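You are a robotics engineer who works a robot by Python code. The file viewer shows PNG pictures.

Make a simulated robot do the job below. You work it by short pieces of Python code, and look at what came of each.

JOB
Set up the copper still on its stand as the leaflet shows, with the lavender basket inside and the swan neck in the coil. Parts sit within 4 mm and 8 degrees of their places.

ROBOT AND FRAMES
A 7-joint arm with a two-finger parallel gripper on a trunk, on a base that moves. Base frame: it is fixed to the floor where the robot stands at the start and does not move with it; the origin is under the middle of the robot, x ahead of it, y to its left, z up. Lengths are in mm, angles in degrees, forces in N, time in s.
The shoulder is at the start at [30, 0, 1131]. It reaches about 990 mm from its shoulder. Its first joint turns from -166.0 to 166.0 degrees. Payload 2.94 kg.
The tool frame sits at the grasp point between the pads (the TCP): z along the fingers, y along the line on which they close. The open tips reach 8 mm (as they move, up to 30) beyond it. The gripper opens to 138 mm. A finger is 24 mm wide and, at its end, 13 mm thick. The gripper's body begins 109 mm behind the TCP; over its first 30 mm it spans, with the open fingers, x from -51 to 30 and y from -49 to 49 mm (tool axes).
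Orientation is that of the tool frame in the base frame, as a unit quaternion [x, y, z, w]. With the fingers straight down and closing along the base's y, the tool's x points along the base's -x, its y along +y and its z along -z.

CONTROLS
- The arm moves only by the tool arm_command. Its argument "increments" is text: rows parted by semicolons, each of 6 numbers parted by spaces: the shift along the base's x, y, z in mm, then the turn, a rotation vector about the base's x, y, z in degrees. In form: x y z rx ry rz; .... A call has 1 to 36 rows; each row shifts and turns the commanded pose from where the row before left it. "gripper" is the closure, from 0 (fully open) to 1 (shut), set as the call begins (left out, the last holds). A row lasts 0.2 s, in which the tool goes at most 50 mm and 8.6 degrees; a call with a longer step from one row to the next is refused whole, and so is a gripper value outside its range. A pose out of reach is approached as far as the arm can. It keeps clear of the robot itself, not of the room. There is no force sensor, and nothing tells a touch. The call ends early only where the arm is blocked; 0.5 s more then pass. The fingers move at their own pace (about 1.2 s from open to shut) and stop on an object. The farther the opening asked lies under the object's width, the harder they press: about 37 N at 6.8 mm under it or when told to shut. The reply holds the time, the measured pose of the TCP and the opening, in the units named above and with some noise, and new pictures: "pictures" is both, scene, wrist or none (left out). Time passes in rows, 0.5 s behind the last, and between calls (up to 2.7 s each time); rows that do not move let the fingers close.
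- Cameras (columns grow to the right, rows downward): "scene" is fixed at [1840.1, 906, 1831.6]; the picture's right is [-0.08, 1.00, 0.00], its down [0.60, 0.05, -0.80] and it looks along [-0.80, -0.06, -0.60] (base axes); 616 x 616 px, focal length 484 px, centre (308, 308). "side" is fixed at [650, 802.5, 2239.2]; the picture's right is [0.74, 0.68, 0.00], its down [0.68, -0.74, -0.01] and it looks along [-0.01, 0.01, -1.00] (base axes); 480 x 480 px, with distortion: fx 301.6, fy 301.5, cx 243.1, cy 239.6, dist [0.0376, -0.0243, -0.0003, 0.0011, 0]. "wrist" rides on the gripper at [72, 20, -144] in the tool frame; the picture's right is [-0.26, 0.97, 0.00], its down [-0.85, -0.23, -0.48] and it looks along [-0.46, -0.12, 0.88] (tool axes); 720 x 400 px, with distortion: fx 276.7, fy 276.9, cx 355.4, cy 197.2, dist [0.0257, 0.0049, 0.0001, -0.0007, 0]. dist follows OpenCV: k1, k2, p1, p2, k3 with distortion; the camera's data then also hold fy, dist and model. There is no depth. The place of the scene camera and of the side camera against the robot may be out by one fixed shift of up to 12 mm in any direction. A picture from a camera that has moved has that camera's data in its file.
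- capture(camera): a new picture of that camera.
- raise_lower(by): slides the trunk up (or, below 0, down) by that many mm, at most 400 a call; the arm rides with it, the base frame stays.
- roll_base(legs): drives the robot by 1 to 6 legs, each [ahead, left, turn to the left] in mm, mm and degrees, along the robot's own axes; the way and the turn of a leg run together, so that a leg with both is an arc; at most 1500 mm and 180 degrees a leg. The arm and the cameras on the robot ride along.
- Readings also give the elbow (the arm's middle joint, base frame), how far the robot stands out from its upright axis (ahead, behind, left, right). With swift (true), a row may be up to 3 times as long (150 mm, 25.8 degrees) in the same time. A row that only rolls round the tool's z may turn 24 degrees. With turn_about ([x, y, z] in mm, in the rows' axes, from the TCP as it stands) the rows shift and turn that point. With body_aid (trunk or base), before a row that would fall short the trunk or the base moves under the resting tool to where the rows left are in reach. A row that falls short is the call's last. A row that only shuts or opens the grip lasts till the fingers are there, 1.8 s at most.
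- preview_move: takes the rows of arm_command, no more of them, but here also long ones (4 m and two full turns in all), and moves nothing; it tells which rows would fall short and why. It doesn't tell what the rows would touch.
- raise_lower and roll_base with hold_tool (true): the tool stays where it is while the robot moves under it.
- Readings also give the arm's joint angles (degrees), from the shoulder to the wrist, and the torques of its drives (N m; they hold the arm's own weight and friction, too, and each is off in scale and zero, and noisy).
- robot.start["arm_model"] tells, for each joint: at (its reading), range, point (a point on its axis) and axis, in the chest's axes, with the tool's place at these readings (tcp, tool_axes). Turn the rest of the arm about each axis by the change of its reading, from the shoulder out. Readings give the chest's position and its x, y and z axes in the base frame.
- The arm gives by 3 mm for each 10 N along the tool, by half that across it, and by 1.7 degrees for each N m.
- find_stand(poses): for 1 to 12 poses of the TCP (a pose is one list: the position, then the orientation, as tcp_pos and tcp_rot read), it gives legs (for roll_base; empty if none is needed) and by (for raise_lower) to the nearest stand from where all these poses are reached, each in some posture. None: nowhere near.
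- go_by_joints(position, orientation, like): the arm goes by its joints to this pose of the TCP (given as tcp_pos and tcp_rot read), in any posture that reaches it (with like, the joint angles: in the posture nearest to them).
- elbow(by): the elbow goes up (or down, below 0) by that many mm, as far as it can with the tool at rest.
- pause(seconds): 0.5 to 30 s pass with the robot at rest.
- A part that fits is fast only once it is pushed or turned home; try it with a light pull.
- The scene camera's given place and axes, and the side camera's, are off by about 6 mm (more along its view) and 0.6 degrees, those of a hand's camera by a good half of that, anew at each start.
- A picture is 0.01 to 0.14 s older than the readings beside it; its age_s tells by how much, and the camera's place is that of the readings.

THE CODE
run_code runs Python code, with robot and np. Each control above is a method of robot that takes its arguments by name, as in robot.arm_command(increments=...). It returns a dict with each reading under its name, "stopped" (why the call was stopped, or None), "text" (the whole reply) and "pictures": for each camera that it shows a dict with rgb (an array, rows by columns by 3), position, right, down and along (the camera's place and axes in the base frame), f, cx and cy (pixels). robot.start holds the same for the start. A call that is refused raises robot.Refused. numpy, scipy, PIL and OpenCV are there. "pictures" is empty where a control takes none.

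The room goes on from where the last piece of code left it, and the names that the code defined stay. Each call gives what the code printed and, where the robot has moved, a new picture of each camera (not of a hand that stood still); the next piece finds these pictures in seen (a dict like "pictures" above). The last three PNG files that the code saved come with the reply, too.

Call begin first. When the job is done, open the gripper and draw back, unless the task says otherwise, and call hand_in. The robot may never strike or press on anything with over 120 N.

Request:
begin()

```text
The code runs in /workdir/runs/start0.
time_s: 0.0
tcp_pos: [472.0, -15.4, 1132.0]
tcp_rot: [0.0, 1.0, -0.001, -0.001]
width: 138.1
joint angles: [13.8, 10.7, 13.6, 97.5, -2.6, 72.1, 0.3]
joint torques: [0.39, -10.5, 0.52, -6.84, -0.03, 0.0, -0.02]
elbow: [127.1, -16.3, 1479.2]
trunk travel left (down, up): [-351.0, 103.0]
robot x, y, heading: [0.4, -2.1, 0.1]
stands out: [523.0, 283.0, 292.0, 283.0]
chest position: [-0.3, -0.1, 1130.8]
chest axes: [[1.0, 0.0, 0.0], [0.0, 1.0, 0.0], [0.0, 0.0, 1.0]]
at 0 s; pictures: scene, wrist, side
```

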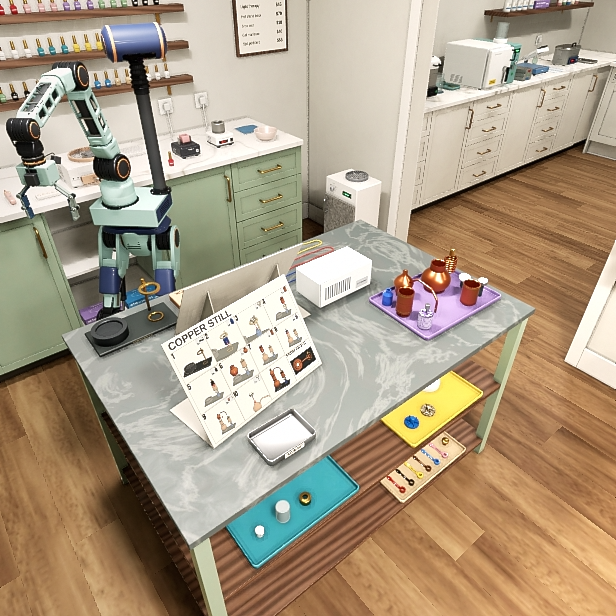

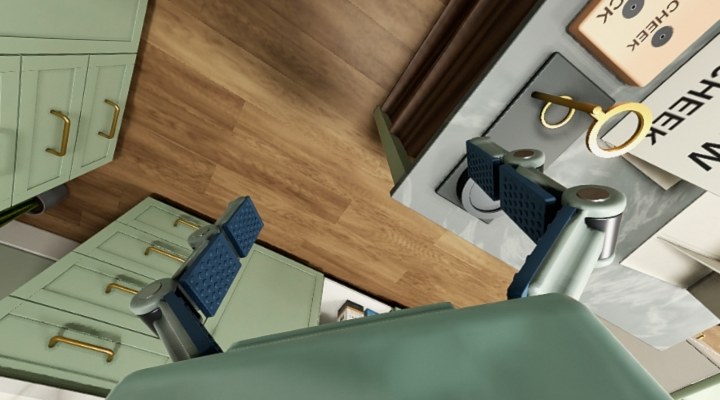

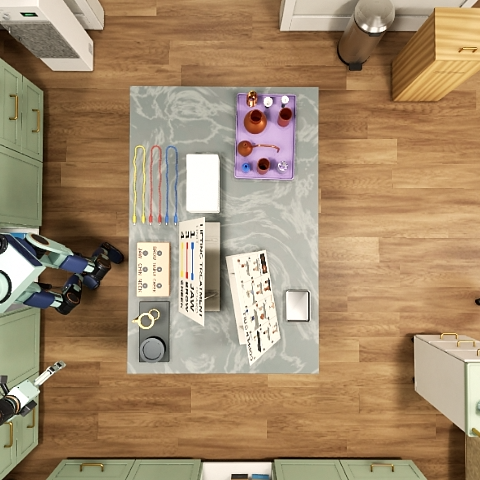

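```python
from PIL import Image
import cv2, json
print(robot.start.keys())
for k,v in robot.start.items():
    if k not in ('pictures',): print(k, v)
for c,p in robot.start['pictures'].items():
    print(c, {k:(v if k!='rgb' else v.shape) for k,v in p.items()})
def crop(p, box, s, name):
    im = Image.fromarray(p['rgb'] if isinstance(p,dict) else p).crop(box)
    im = im.resize((int(im.width*s), int(im.height*s)), Image.LANCZOS); im.save(name)
P=robot.start['pictures']
crop(P['scene'],(150,260,340,460),5,'a.png')
crop(P['scene'],(360,230,510,350),7,'b.png')
crop(P['side'],(110,70,340,390),3.4,'c.png')
```

```text
dict_keys(['stopped', 'text', 'time_s', 'tcp_pos', 'tcp_rot', 'width', 'joint angles', 'joint torques', 'elbow', 'trunk travel left (down, up)', 'robot x, y, heading', 'stands out', 'chest position', 'chest axes', 'pictures', 'arm_model'])
stopped None
text time_s: 0.0
tcp_pos: [472.0, -15.4, 1132.0]
tcp_rot: [0.0, 1.0, -0.001, -0.001]
width: 138.1
joint angles: [13.8, 10.7, 13.6, 97.5, -2.6, 72.1, 0.3]
joint torques: [0.39, -10.5, 0.52, -6.84, -0.03, 0.0, -0.02]
elbow: [127.1, -16.3, 1479.2]
trunk travel left (down, up): [-351.0, 103.0]
robot x, y, heading: [0.4, -2.1, 0.1]
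stands out: [523.0, 283.0, 292.0, 283.0]
chest position: [-0.3, -0.1, 1130.8]
chest axes: [[1.0, 0.0, 0.0], [0.0, 1.0, 0.0], [0.0, 0.0, 1.0]]
time_s 0.0
tcp_pos [472.0, -15.4, 1132.0]
tcp_rot [0.0, 1.0, -0.001, -0.001]
width 138.1
joint angles [13.8, 10.7, 13.6, 97.5, -2.6, 72.1, 0.3]
joint torques [0.39, -10.5, 0.52, -6.84, -0.03, 0.0, -0.02]
elbow [127.1, -16.3, 1479.2]
trunk travel left (down, up) [-351.0, 103.0]
robot x, y, heading [0.4, -2.1, 0.1]
stands out [523.0, 283.0, 292.0, 283.0]
chest position [-0.3, -0.1, 1130.8]
chest axes [[1.0, 0.0, 0.0], [0.0, 1.0, 0.0], [0.0, 0.0, 1.0]]
arm_model {'at': [13.84, 10.66, 13.58, 97.5, -2.62, 72.14, 0.33], 'range': [[-164.0, 164.0], [-84.0, 118.0], [-147.0, 147.0], [2.0, 147.0], [-164.0, 164.0], [-115.0, 115.0], [-172.0, 172.0]], 'point': [[30.0, 0.0, -140.0], [30.0, 0.0, 0.0], [49.4, -4.8, 106.1], [128.3, -15.9, 347.6], [245.4, -16.8, 345.8], [471.9, -15.6, 272.8], [471.9, -15.6, 202.8]], 'axis': [[0.0, 0.0, -1.0], [0.2392, 0.971, 0.0], [0.1796, -0.0442, 0.9827], [0.0083, 0.999, 0.0434], [0.9518, 0.0054, -0.3066], [-0.0057, 1.0, -0.0001], [0.0, -0.0001, -1.0]], 'slides': [False, False, False, False, False, False, False], 'tcp': [471.9, -15.6, 0.8], 'tool_axes': [[-1.0, 0.0001, 0.0], [0.0001, 1.0, -0.0001], [0.0, -0.0001, -1.0]]}
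scene {'position': array([1840.1,  906. , 1831.6]), 'right': array([-0.0812,  0.9967,  0.    ]), 'down': array([ 0.6003,  0.0489, -0.7983]), 'along': array([-0.7956, -0.0648, -0.6023]), 'f': 484.5, 'cx': 308.0, 'cy': 308.0, 'age_s': 0.092, 'rgb': (616, 616, 3)}
wrist {'position': array([ 400.1,    3.3, 1276.2]), 'right': array([ 2.612e-01,  9.653e-01, -5.000e-04]), 'down': array([ 0.8484, -0.2293,  0.4771]), 'along': array([ 0.4604, -0.1249, -0.8789]), 'f': 276.7, 'cx': 355.4, 'cy': 197.2, 'fy': 276.9, 'dist': array([ 0.0257,  0.0049,  0.0001, -0.0007,  0.    ]), 'model': 'radial', 'age_s': 0.094, 'rgb': (400, 720, 3)}
side {'position': array([ 650. ,  802.5, 2239.2]), 'right': array([0.7352, 0.6778, 0.0045]), 'down': array([ 0.6778, -0.7351, -0.0146]), 'along': array([-0.0066,  0.0138, -0.9999]), 'f': 301.6, 'cx': 243.1, 'cy': 239.6, 'fy': 301.5, 'dist': array([ 0.0376, -0.0243, -0.0003,  0.0011,  0.    ]), 'model': 'radial', 'age_s': 0.104, 'rgb': (480, 480, 3)}
at 0 s; pictures: a.png, b.png, c.png
```

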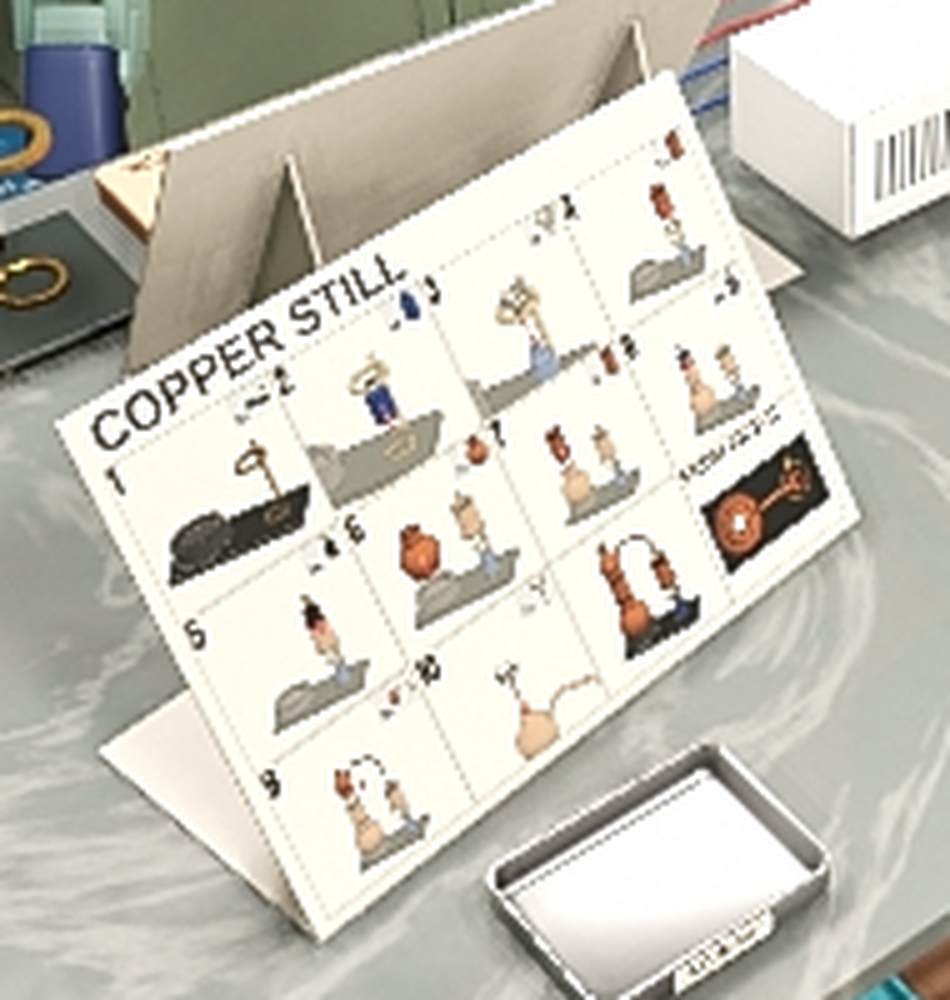

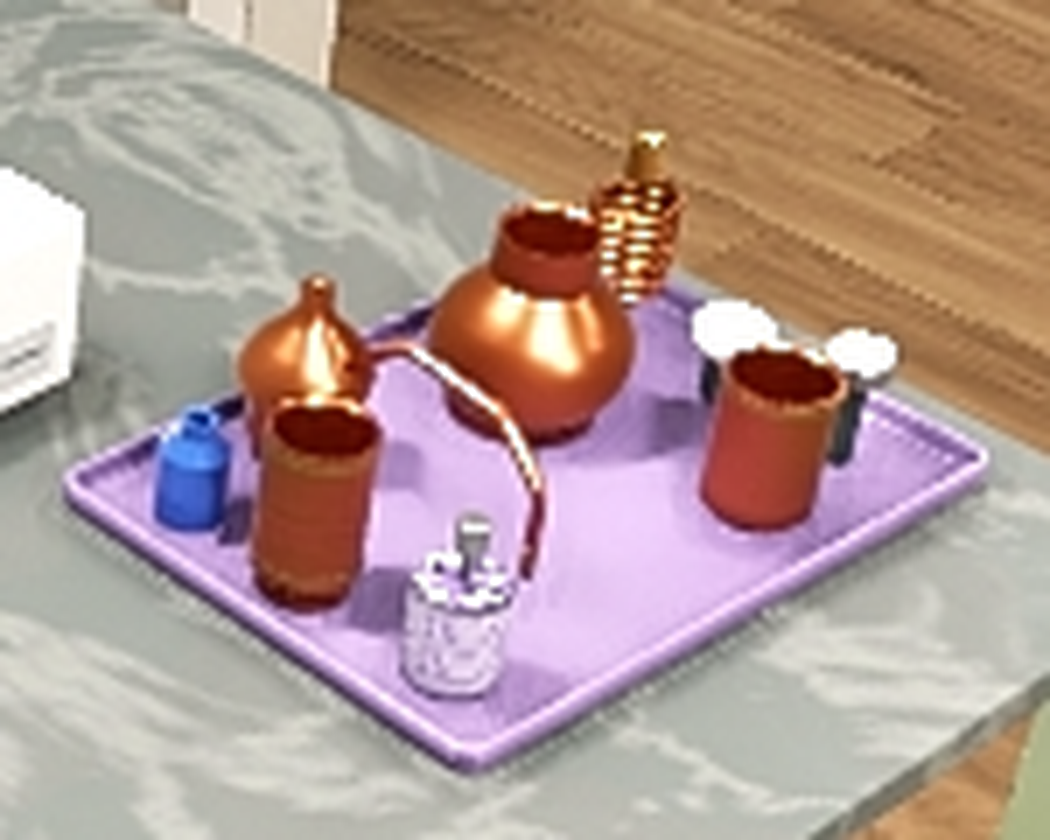

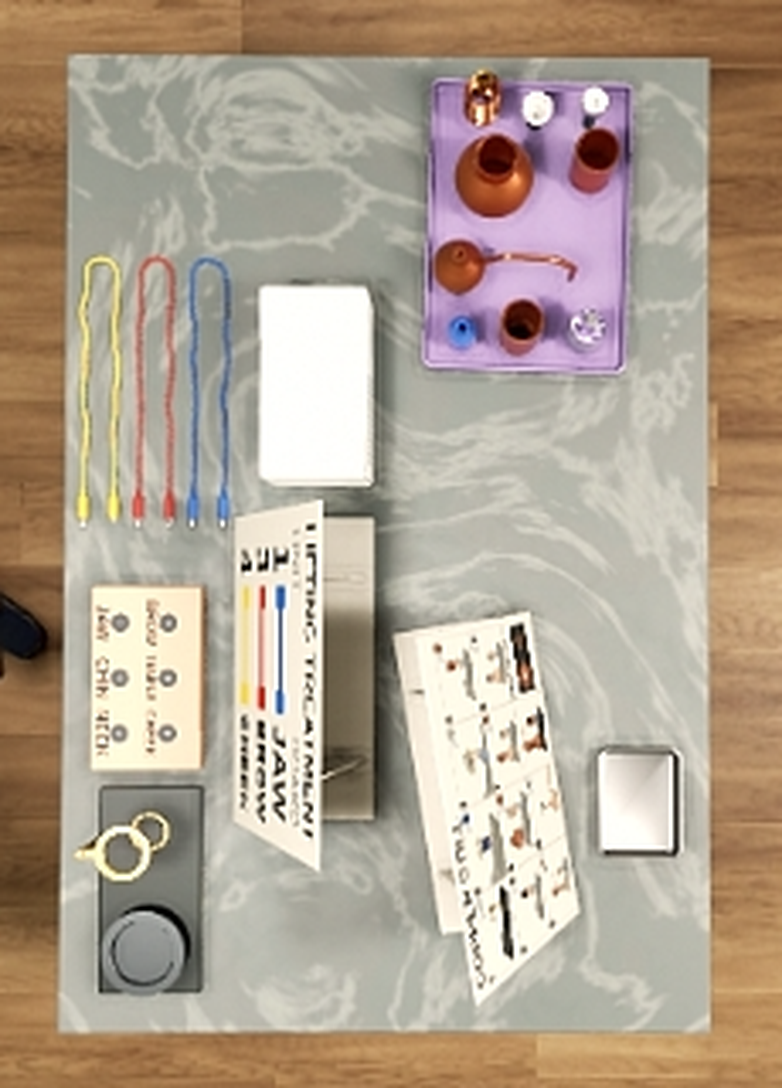

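```python
from scipy.spatial.transform import Rotation as Rot
def ray(p,uv):
    K=np.array([[p['f'],0,p['cx']],[0,p.get('fy',p['f']),p['cy']],[0,0,1.]])
    d=np.array(p.get('dist',np.zeros(5)),float)
    x,y=cv2.undistortPoints(np.array([[uv]],float),K,d)[0,0]
    r=np.array(p['right'])*x+np.array(p['down'])*y+np.array(p['along'])
    return np.array(p['position'],float), r/np.linalg.norm(r)
def onz(p,uv,z):
    o,r=ray(p,uv); return o+r*(z-o[2])/r[2]
def proj(p,X):
    X=np.atleast_2d(np.array(X,float))-p['position']
    c=np.stack([X@p['right'],X@p['down'],X@p['along']],1)
    x=c[:,0]/c[:,2];y=c[:,1]/c[:,2]
    k1,k2,p1,p2,k3=p.get('dist',np.zeros(5))
    r2=x*x+y*y; s=1+k1*r2+k2*r2**2+k3*r2**3
    xd=x*s+2*p1*x*y+p2*(r2+2*x*x); yd=y*s+p1*(r2+2*y*y)+2*p2*x*y
    return np.stack([p['f']*xd+p['cx'],p.get('fy',p['f'])*yd+p['cy']],1)
def tri(obs):
    A=np.zeros((3,3));b=np.zeros(3);R=[]
    for p,uv in obs:
        o,r=ray(p,uv);M=np.eye(3)-np.outer(r,r);A+=M;b+=M@o;R.append((o,M))
    X=np.linalg.solve(A,b)
    return X,[float(np.linalg.norm(M@(X-o)).round(1)) for o,M in R]
np.set_printoptions(precision=1,suppress=True,linewidth=150)
sc,sd=P['scene'],P['side']
for a,b in [((62,335),(127.5,373.5)),((190,545),(319,373.5)),((535,309),(318.5,87)),((360,220),(130,86.5))]:
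    print(tri([(sc,a),(sd,b)]))
crop(sd,(0,0,480,480),2.2,'a.png')
crop(sc,(0,0,616,616),1.8,'b.png')
crop(sc,(70,260,200,370),8,'c.png')
```

```text
(array([667.6, -18.6, 779.8]), [0.6, 0.6])
(array([1334.3,  603.6,  789.6]), [4.6, 4.6])
(array([ 410.6, 1599.4,  795.6]), [2.8, 2.8])
(array([-258.2,  988.6,  782.1]), [6.2, 6.2])
at 0 s; pictures: a.png, b.png, c.png
```

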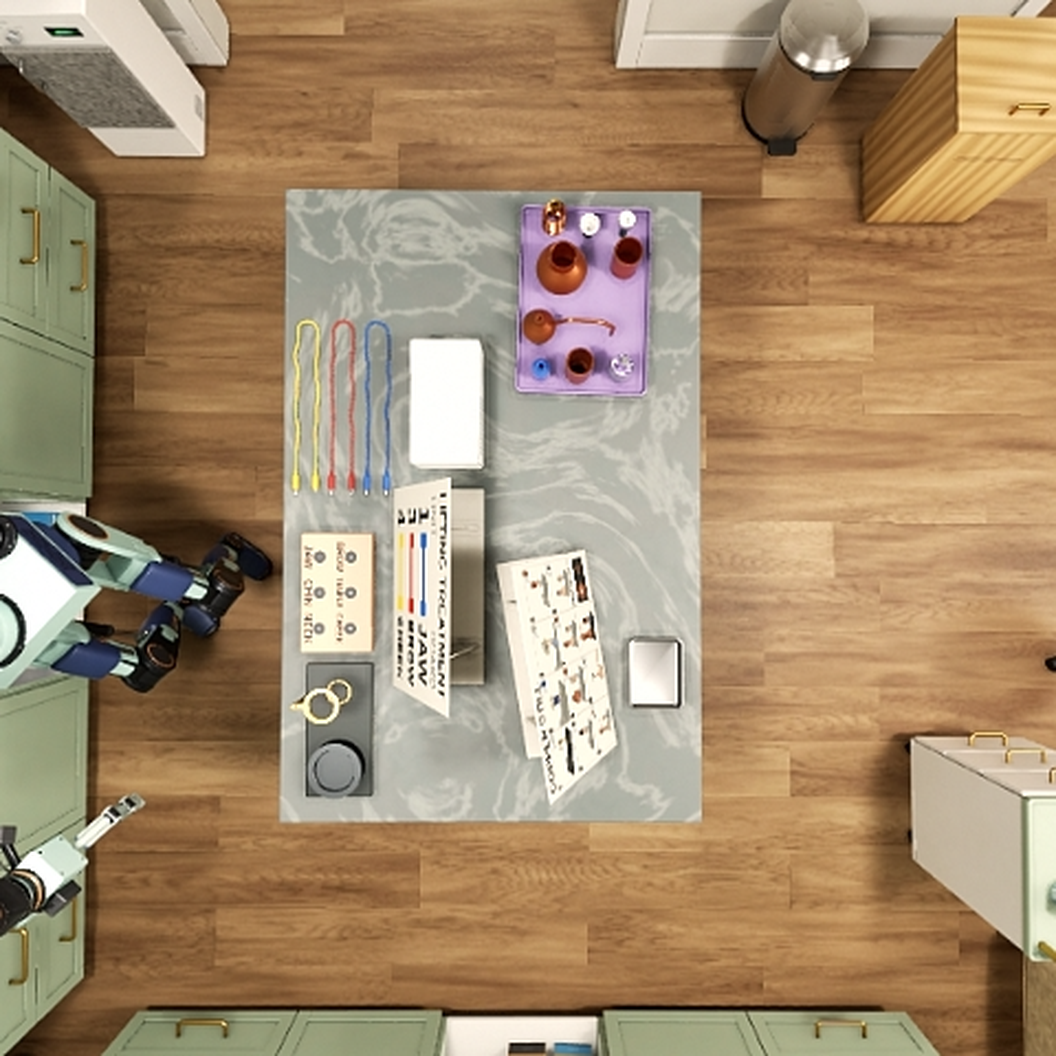

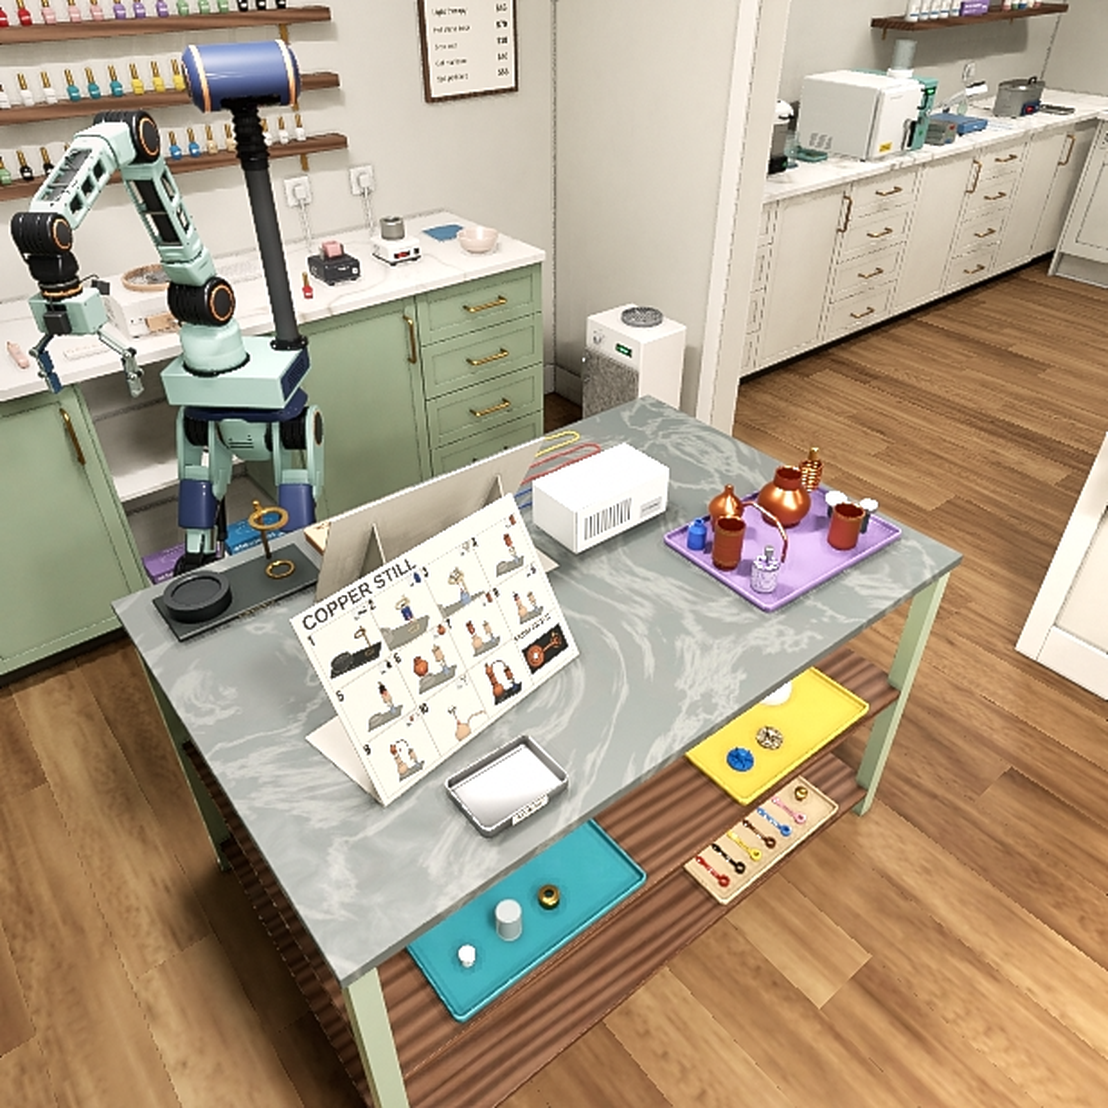

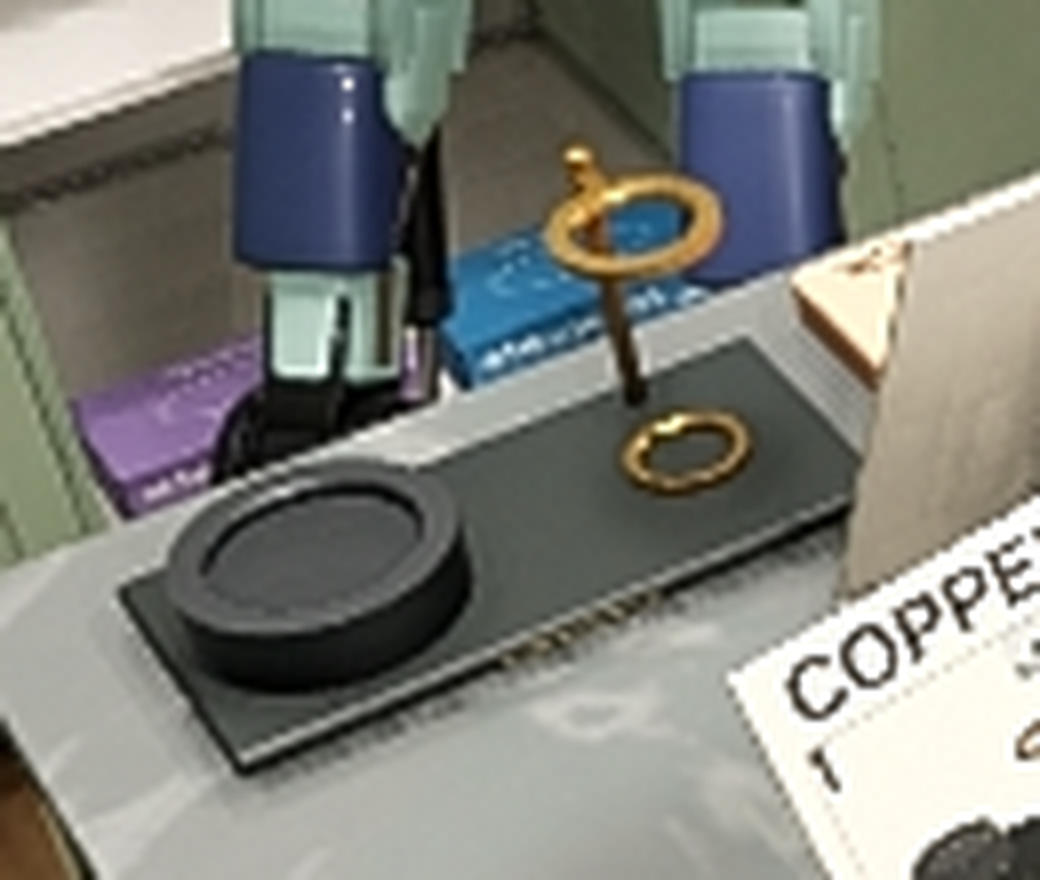

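```python
TH=np.radians(42.8); O=np.array([667.6,-18.6,0])
U=np.array([np.cos(TH),np.sin(TH),0]);V=np.array([-np.sin(TH),np.cos(TH),0]);Z=np.array([0,0,1.])
RT=np.stack([U,V,Z],1)
def T(X): return (np.array(X,float)-O)@RT
def B(t): return np.array(t,float)@RT.T+O
for n,uv,z in [('A',(127.5,373.5),785),('B',(319,373.5),785),('C',(318.5,87),785),('D',(130,86.5),785),
 ('cab left top',(95/2.2,205/2.2),80),('cab left bot',(83/2.2,970/2.2),80),('cab bottom',(500/2.2,1010/2.2),80),('cab bottom l',(145/2.2,1010/2.2),80),('cab bottom r',(905/2.2,1010/2.2),80),
 ('cart',(910/2.2,740/2.2),50),('cart',(912/2.2,858/2.2),50),('purifier',(205/2.2,155/2.2),0),('door wall',(615/2.2,68/2.2),0),('wall l',(228/2.2,65/2.2),0),('bin',(780/2.2,155/2.2),0),('bin l',(742/2.2,110/2.2),0),('wood',(863/2.2,220/2.2),0),('stool',(1046/2.2,663/2.2),0),
 ('tray',(514/2.2,394/2.2),795),('tray',(651/2.2,207/2.2),795),('stand',(306/2.2,797/2.2),795),('stand',(373/2.2,662/2.2),795),('small',(655/2.2,672/2.2),795)]:
    print(n,T(onz(sd,uv,z)))
print('robot',T([0,0,0]), 'tcp',T([472,-15,1132]))
for n,a,b in [('leaf TL',(161,343),(250.5,365)),('leaf TR',(284.5,273.5),(235,253)),('leaf BL',(214,448),(281,338)),('leaf BR',(322,364),(266,250))]:
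    X,e=tri([(sc,a),(sd,b)]);print(n,T(X),e)
crop(sd,(215,235,325,375),7,'a.png')
```

```text
A [  1.6   1.6 785. ]
B [910.8  -2.5 785. ]
C [ 915.7 1369.7  785. ]
D [   9.8 1371.8  785. ]
cab left top [-863.1 1688.1   80. ]
cab left bot [-884.7 -758.1   80. ]
cab bottom [ 439.4 -890.5   80. ]
cab bottom l [-687.1 -884.4   80. ]
cab bottom r [1726.7 -893.3   80. ]
cart [1772.6  -49.1   50. ]
cart [1772.5 -428.4   50. ]
purifier [-549.3 1897.4    0. ]
door wall [ 827.3 2192.6    0. ]
wall l [-472.8 2200.5    0. ]
bin [1381.7 1897.7    0. ]
bin l [1254.2 2049.7    0. ]
wood [1659.2 1677.     0. ]
stool [2252.4  191.1    0. ]
tray [506.7 925.9 795. ]
tray [ 805.3 1331.4  795. ]
stand [ 59.2  57.5 795. ]
stand [200.9 344.5 795. ]
small [810.9 321.1 795. ]
robot [-477.2  467.2    0. ] tcp [-141.1  135.5 1132. ]
leaf TL [ 577.6  147.2 1061.7] [0.1, 0.1]
leaf TR [ 513.1  571.9 1057.6] [9.1, 9.1]
leaf BL [730.4 169.7 798.7] [1.1, 1.1]
leaf BR [661.1 585.8 796.7] [0.4, 0.4]
at 0 s; pictures: a.png
```

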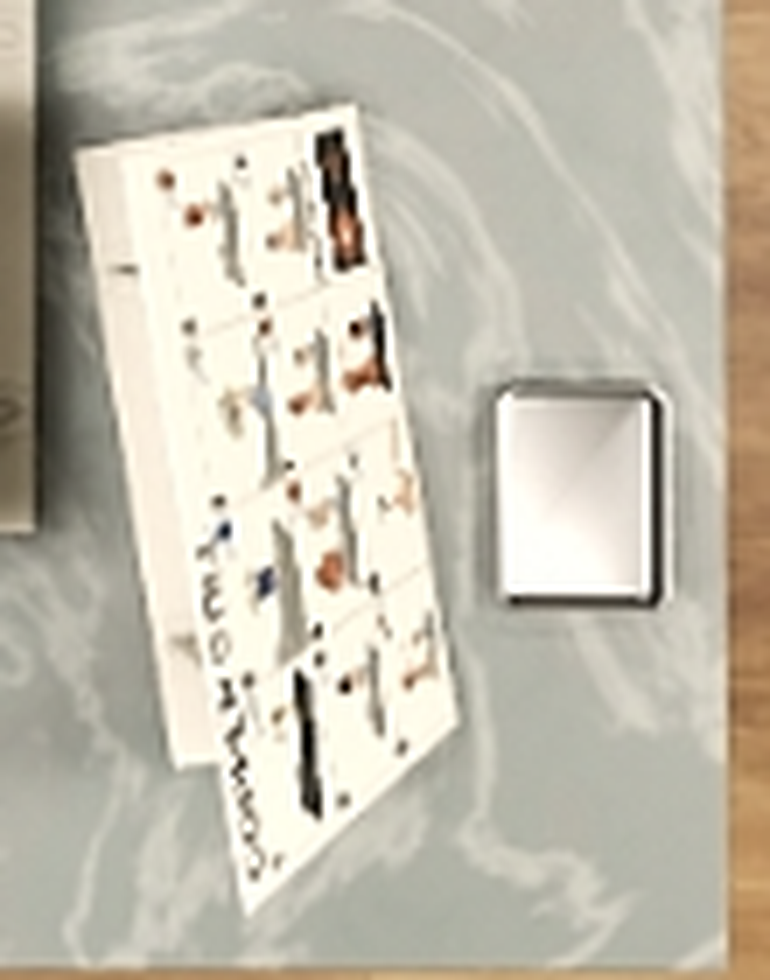

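```python
import time, pickle
S={'r':robot.start}
def upd(r):
    S['r']=r
    if r.get('stopped'): print('STOPPED:',r['stopped'])
    return r
def pos(): return np.array(S['r']['tcp_pos'],float)
def rot(): return Rot.from_quat(S['r']['tcp_rot'])
def rows_to(p0,R0,p1,R1,step=35,astep=6.0,ease=True):
    d=np.array(p1,float)-p0; rv=np.degrees((R1*R0.inv()).as_rotvec())
    n=int(max(1,np.ceil(np.linalg.norm(d)/step),np.ceil(np.linalg.norm(rv)/astep)))
    w=np.ones(n)
    if ease and n>=2: w=np.r_[0.35,0.7,np.ones(n-1),0.7,0.35]
    w=w/w.sum()
    return [np.r_[d*k,rv*k] for k in w]
def txt(rows): return '; '.join(' '.join('%.3f'%x for x in r) for r in rows)
def send(rows,**kw):
    r=None
    for i in range(0,len(rows),36):
        r=upd(robot.arm_command(increments=txt(rows[i:i+36]),**kw))
        if r.get('stopped'): break
    return r
def move(p,R=None,step=35,astep=6.0,**kw):
    R=rot() if R is None else R
    r=send(rows_to(pos(),rot(),p,R,step,astep),**kw)
    e=np.array(p)-pos()
    if np.linalg.norm(e)>3: print('move err',e)
    return r
def moveT(t,R=None,**kw): return move(B(t),R,**kw)
def base():
    x,y,h=S['r']['robot x, y, heading']; t=T([x,y,0]); return np.array([t[0],t[1],(h-np.degrees(TH)+180)%360-180])
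def st():
    r=S['r']; M=RT.T@rot().as_matrix()
    print('t',r['time_s'],'tcpT',T(pos()),'w',r['width'],'base',base(),'chest z',r['chest position'][2])
    print('  toolx',np.round(M[:,0],3).tolist(),'toolz',np.round(M[:,2],3).tolist(),'q',r['joint angles'],'out',r['stands out'])
def RTool(yaw,pitch=90,roll=0):
    # fingers point along table-yaw, pitched down by pitch (90 = straight down); camera on the robot/lower side for roll 0
    y=np.radians(yaw);p=np.radians(pitch)
    h=np.array([np.cos(y),np.sin(y),0]);l=np.array([-np.sin(y),np.cos(y),0])
    z=h*np.cos(p)-Z*np.sin(p); x=np.cross(l,z)
    return Rot.from_matrix(RT@np.stack([x,l,z],1))*Rot.from_euler('z',roll,degrees=True)
def legs_to(pts):
    cur=base().copy(); L=[]
    for u,v,h in pts:
        d=np.array([u,v])-cur[:2]; a=np.radians(cur[2]); dh=(h-cur[2]+180)%360-180
        loc=np.array([np.cos(a)*d[0]+np.sin(a)*d[1],-np.sin(a)*d[0]+np.cos(a)*d[1]])
        th=np.radians(dh)
        if abs(th)>1e-3:
            M=np.array([[np.sin(th),-(1-np.cos(th))],[1-np.cos(th),np.sin(th)]])/th
            loc=np.linalg.solve(M,loc)
        L.append([float(loc[0]),float(loc[1]),float(dh)]); cur=np.array([u,v,h],float)
    return L
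def drive(*pts,**kw):
    for p in pts:
        r=upd(robot.roll_base(legs=legs_to([p]),**kw))
        print('base',base(),'want',p)
        if r.get('stopped'): return r
    return r
def cap(c='wrist'):
    r=robot.capture(camera=c)
    return r['pictures'][c]
move([400,0,1200])
st()
drive((-440,467,0))
st()
print(S['r']['text'])
```

```text
move err [0.6 2.8 0.9]
t 1.6 tcpT [-186.1  193.8 1199.1] w 138.1 base [-478.3  465.4  -42.7] chest z 1130.8
  toolx [-0.734, 0.679, -0.004] toolz [0.003, -0.003, -1.0] q [14.2, -2.9, 13.2, 101.8, 0.7, 80.9, -1.1] out [449.0, 283.0, 292.0, 283.0]
base [-439.2  467.1   -1.4] want (-440, 467, 0)
t 4.0 tcpT [ -42.1  456.4 1198.4] w 138.1 base [-439.2  467.1   -1.4] chest z 1131.0
  toolx [-1.0, 0.023, -0.002] toolz [0.002, -0.001, -1.0] q [14.2, -2.7, 13.3, 101.7, 0.6, 81.0, -1.0] out [450.0, 283.0, 292.0, 283.0]
time_s: 4.0
tcp_pos: [326.6, 287.7, 1198.4]
tcp_rot: [-0.354, 0.935, 0.0, 0.001]
width: 138.1
joint angles: [14.2, -2.7, 13.3, 101.7, 0.6, 81.0, -1.0]
joint torques: [0.77, -7.77, -0.5, -6.77, 0.09, -0.12, -0.07]
elbow: [60.0, 61.7, 1491.7]
trunk travel left (down, up): [-351.0, 103.0]
robot x, y, heading: [28.0, 25.7, 41.4]
stands out: [450.0, 283.0, 292.0, 283.0]
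chest position: [27.1, 26.2, 1131.0]
chest axes: [[0.7503, 0.6611, 0.0], [-0.6611, 0.7503, 0.0002], [0.0001, -0.0002, 1.0]]
at 4 s; pictures: scene, wrist, side
```

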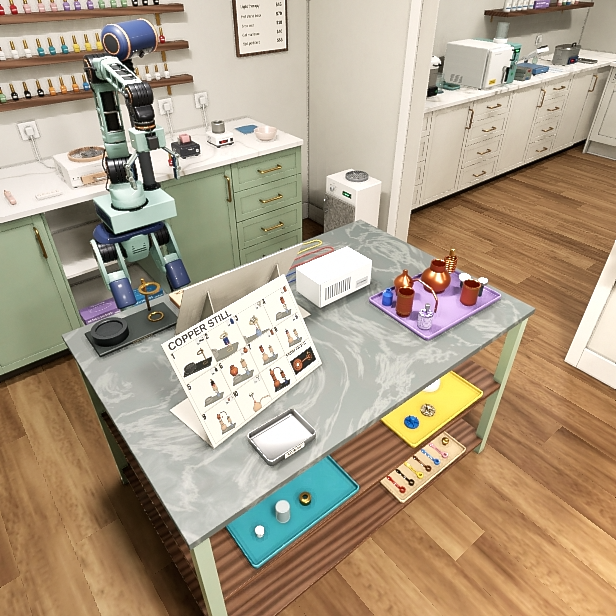

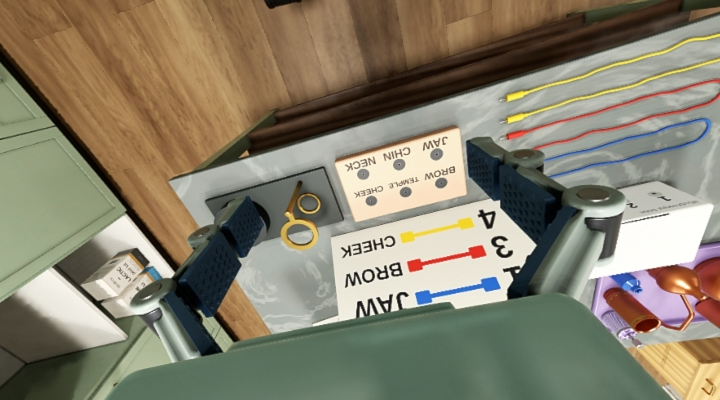

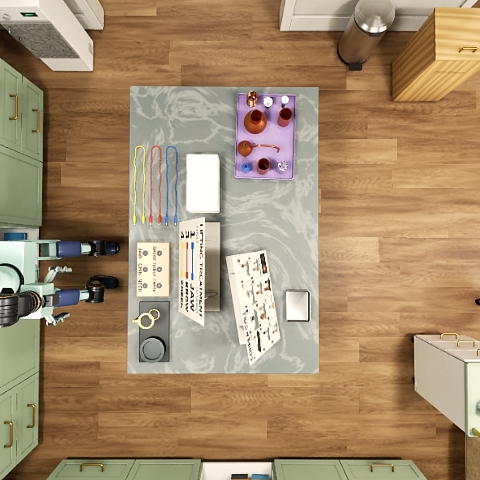

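```python
drive((-440,0,0),(0,-440,90),(912,-440,90),(1340,0,180),(1340,420,180))
st()
```

```text
base [-444.4   -7.8    0. ] want (-440, 0, 0)
base [  -1.1 -435.5   90.1] want (0, -440, 90)
base [ 883.8 -442.1   90. ] want (912, -440, 90)
base [1343.5  -27.9  177. ] want (1340, 0, 180)
base [1338.3  443.5 -179.7] want (1340, 420, 180)
t 34.1 tcpT [ 941.4  441.1 1199.4] w 138.1 base [1338.3  443.5 -179.7] chest z 1130.3
  toolx [1.0, 0.007, 0.0] toolz [0.0, 0.0, -1.0] q [14.2, -2.7, 13.3, 101.7, 0.6, 81.0, -1.0] out [450.0, 283.0, 293.0, 283.0]
at 34 s; pictures: scene, wrist, side
```

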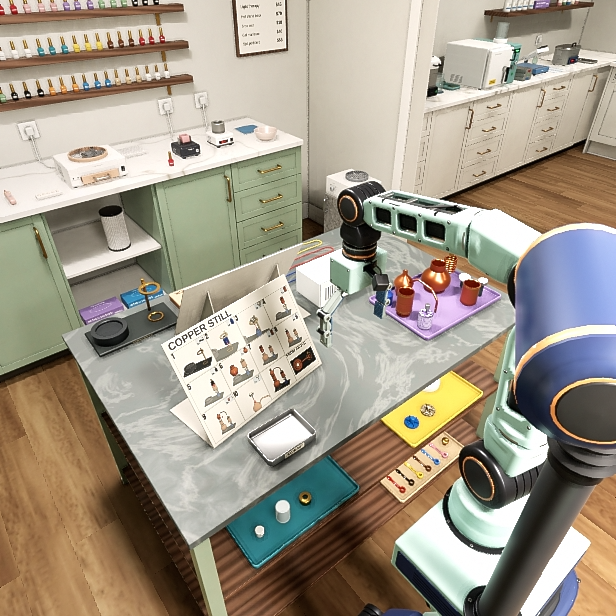

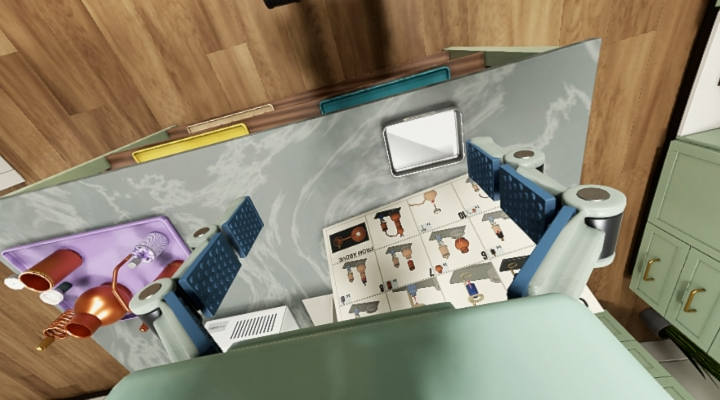

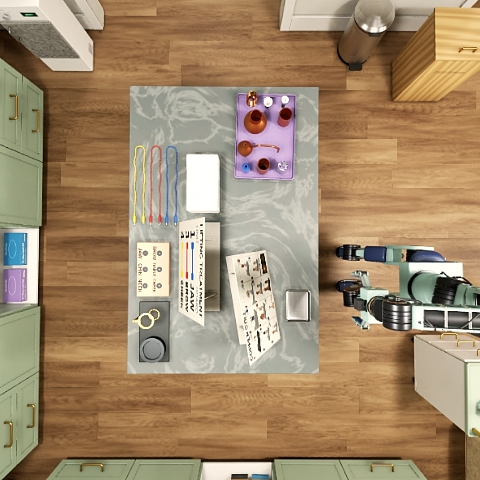

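```python
w=seen['wrist']
Rw=np.stack([w['right'],w['down'],w['along']],1)
RC=Rot.from_matrix(rot().as_matrix().T@Rw); PC=rot().inv().apply(w['position']-pos())
print(np.round(RC.as_matrix(),3).tolist(),PC)
PC=np.array([72,20,-144.])
def campose(cT,alongT,downT):
    a=np.array(alongT,float);a/=np.linalg.norm(a);d=np.array(downT,float);d-=a*(d@a);d/=np.linalg.norm(d)
    Rc=Rot.from_matrix(RT@np.stack([np.cross(d,a),d,a],1))
    Rt=Rc*RC.inv(); return B(cT)-Rt.apply(PC),Rt
LTL=np.array([577.6,147.2,1061.7]);LBL=np.array([730.4,169.7,798.7]);LBR=np.array([661.1,585.8,796.7])
ex=(LBR-LBL);LW=np.linalg.norm(ex);ex/=LW; ey=LBL-LTL; ey-=ex*(ey@ex);LH=np.linalg.norm(ey);ey/=LH; en=np.cross(ey,ex)
print(LW,LH,en)
def rect(p,o,ex,ey,W,H,s):
    xs,ys=np.meshgrid(np.arange(int(W*s))/s,np.arange(int(H*s))/s)
    X=o+xs.reshape(-1,1)*ex+ys.reshape(-1,1)*ey
    uv=proj(p,B(X)).astype(np.float32).reshape(xs.shape+(2,))
    return cv2.remap(p['rgb'],uv[...,0],uv[...,1],cv2.INTER_CUBIC)
c=LTL+ex*LW/2+ey*LH*0.42
p,R=campose(c+en*310,-en,-ey)
print(T(p),robot.preview_move(increments=txt(rows_to(pos(),rot(),p,R)))['text'])
move(p,R);st()
w=cap();Image.fromarray(rect(w,LTL-ex*10-ey*10,ex,ey,LW+20,LH+20,2.6)).save('a.png')
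```

```text
[[-0.263, -0.849, -0.458], [0.965, -0.231, -0.125], [0.001, -0.475, 0.88]] [  71.8   19.6 -143.6]
421.8361056144909 304.9923443827847 [0.9 0.1 0.5]
[ 733.9  387.2 1022.8] every row is in reach
t 36.8 tcpT [ 733.8  387.  1021.7] w 138.1 base [1338.3  443.6 -179.7] chest z 1130.2
  toolx [0.771, 0.392, -0.502] toolz [-0.509, -0.094, -0.856] q [10.3, 20.2, 16.3, 111.6, -6.7, 18.0, -15.2] out [651.0, 283.0, 292.0, 283.0]
at 37 s; pictures: scene, wrist, side, a.png
```

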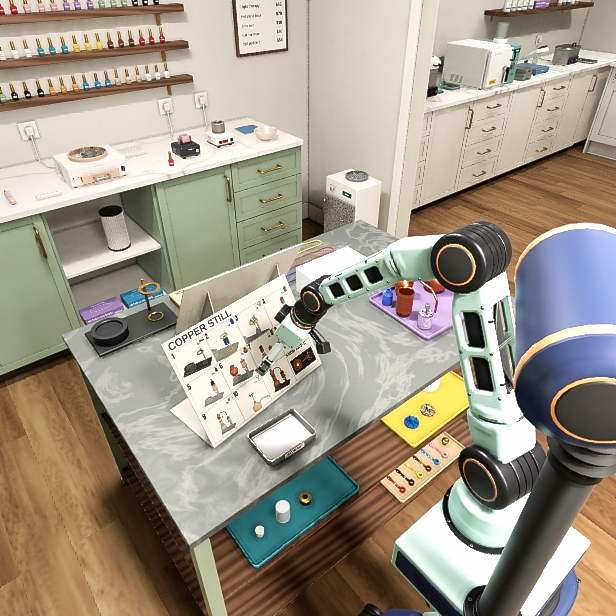

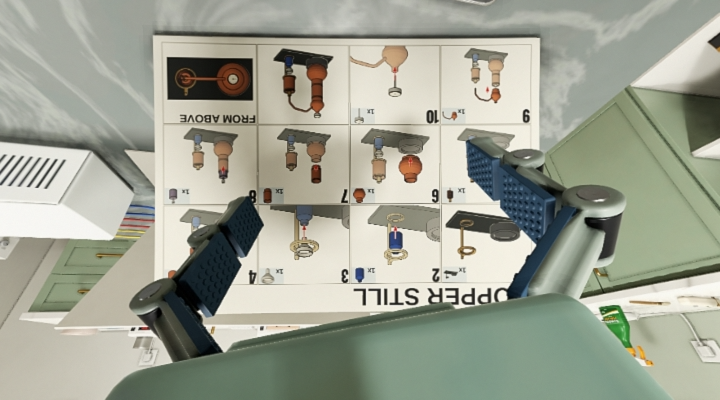

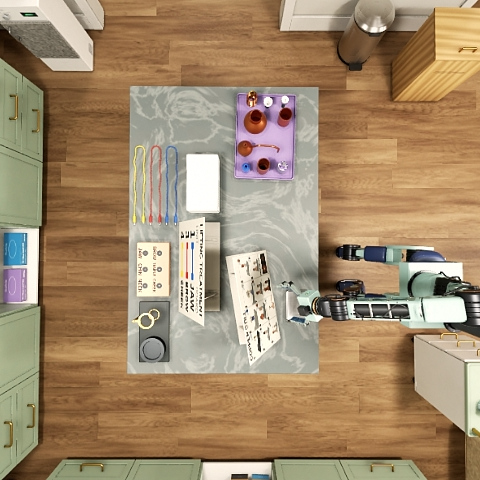

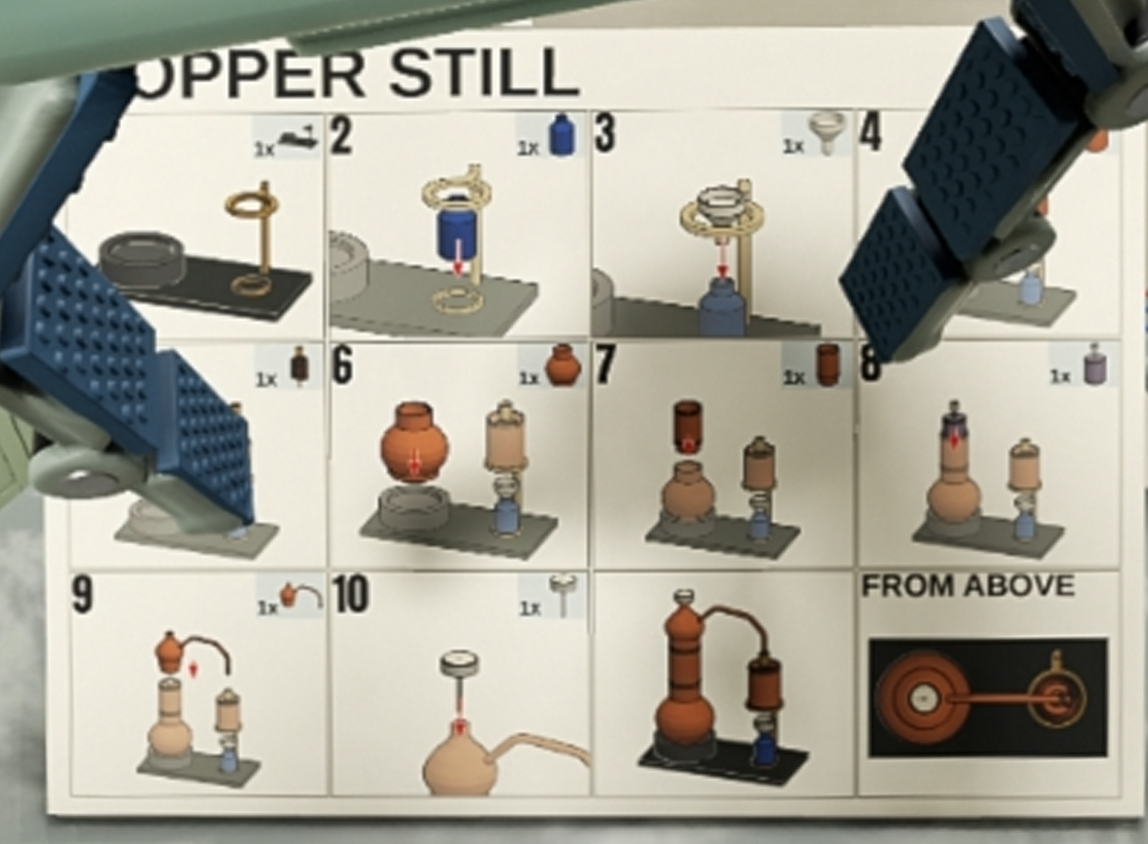

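```python
LP={}
def leaf(fx,fy,d=222):
    c=LTL+ex*fx+ey*fy
    p,R=campose(c+en*d,-en,-ey); move(p,R)
    return [cap() for i in range(3)]
def show(ws,x0,y0,W,H,s,name):
    im=np.mean([rect(w,LTL+ex*x0+ey*y0,ex,ey,W,H,s).astype(float) for w in ws],0)
    Image.fromarray(im.astype(np.uint8)).save(name)
LP['tl']=leaf(110,15); show(LP['tl'],0,25,220,190,5,'a.png')
LP['tr']=leaf(310,15); show(LP['tr'],205,25,220,190,5,'b.png')
LP['br']=leaf(310,140); show(LP['br'],205,110,220,190,5,'c.png')
```

```text
at 43 s; pictures: scene, wrist, side, a.png, b.png, c.png
```

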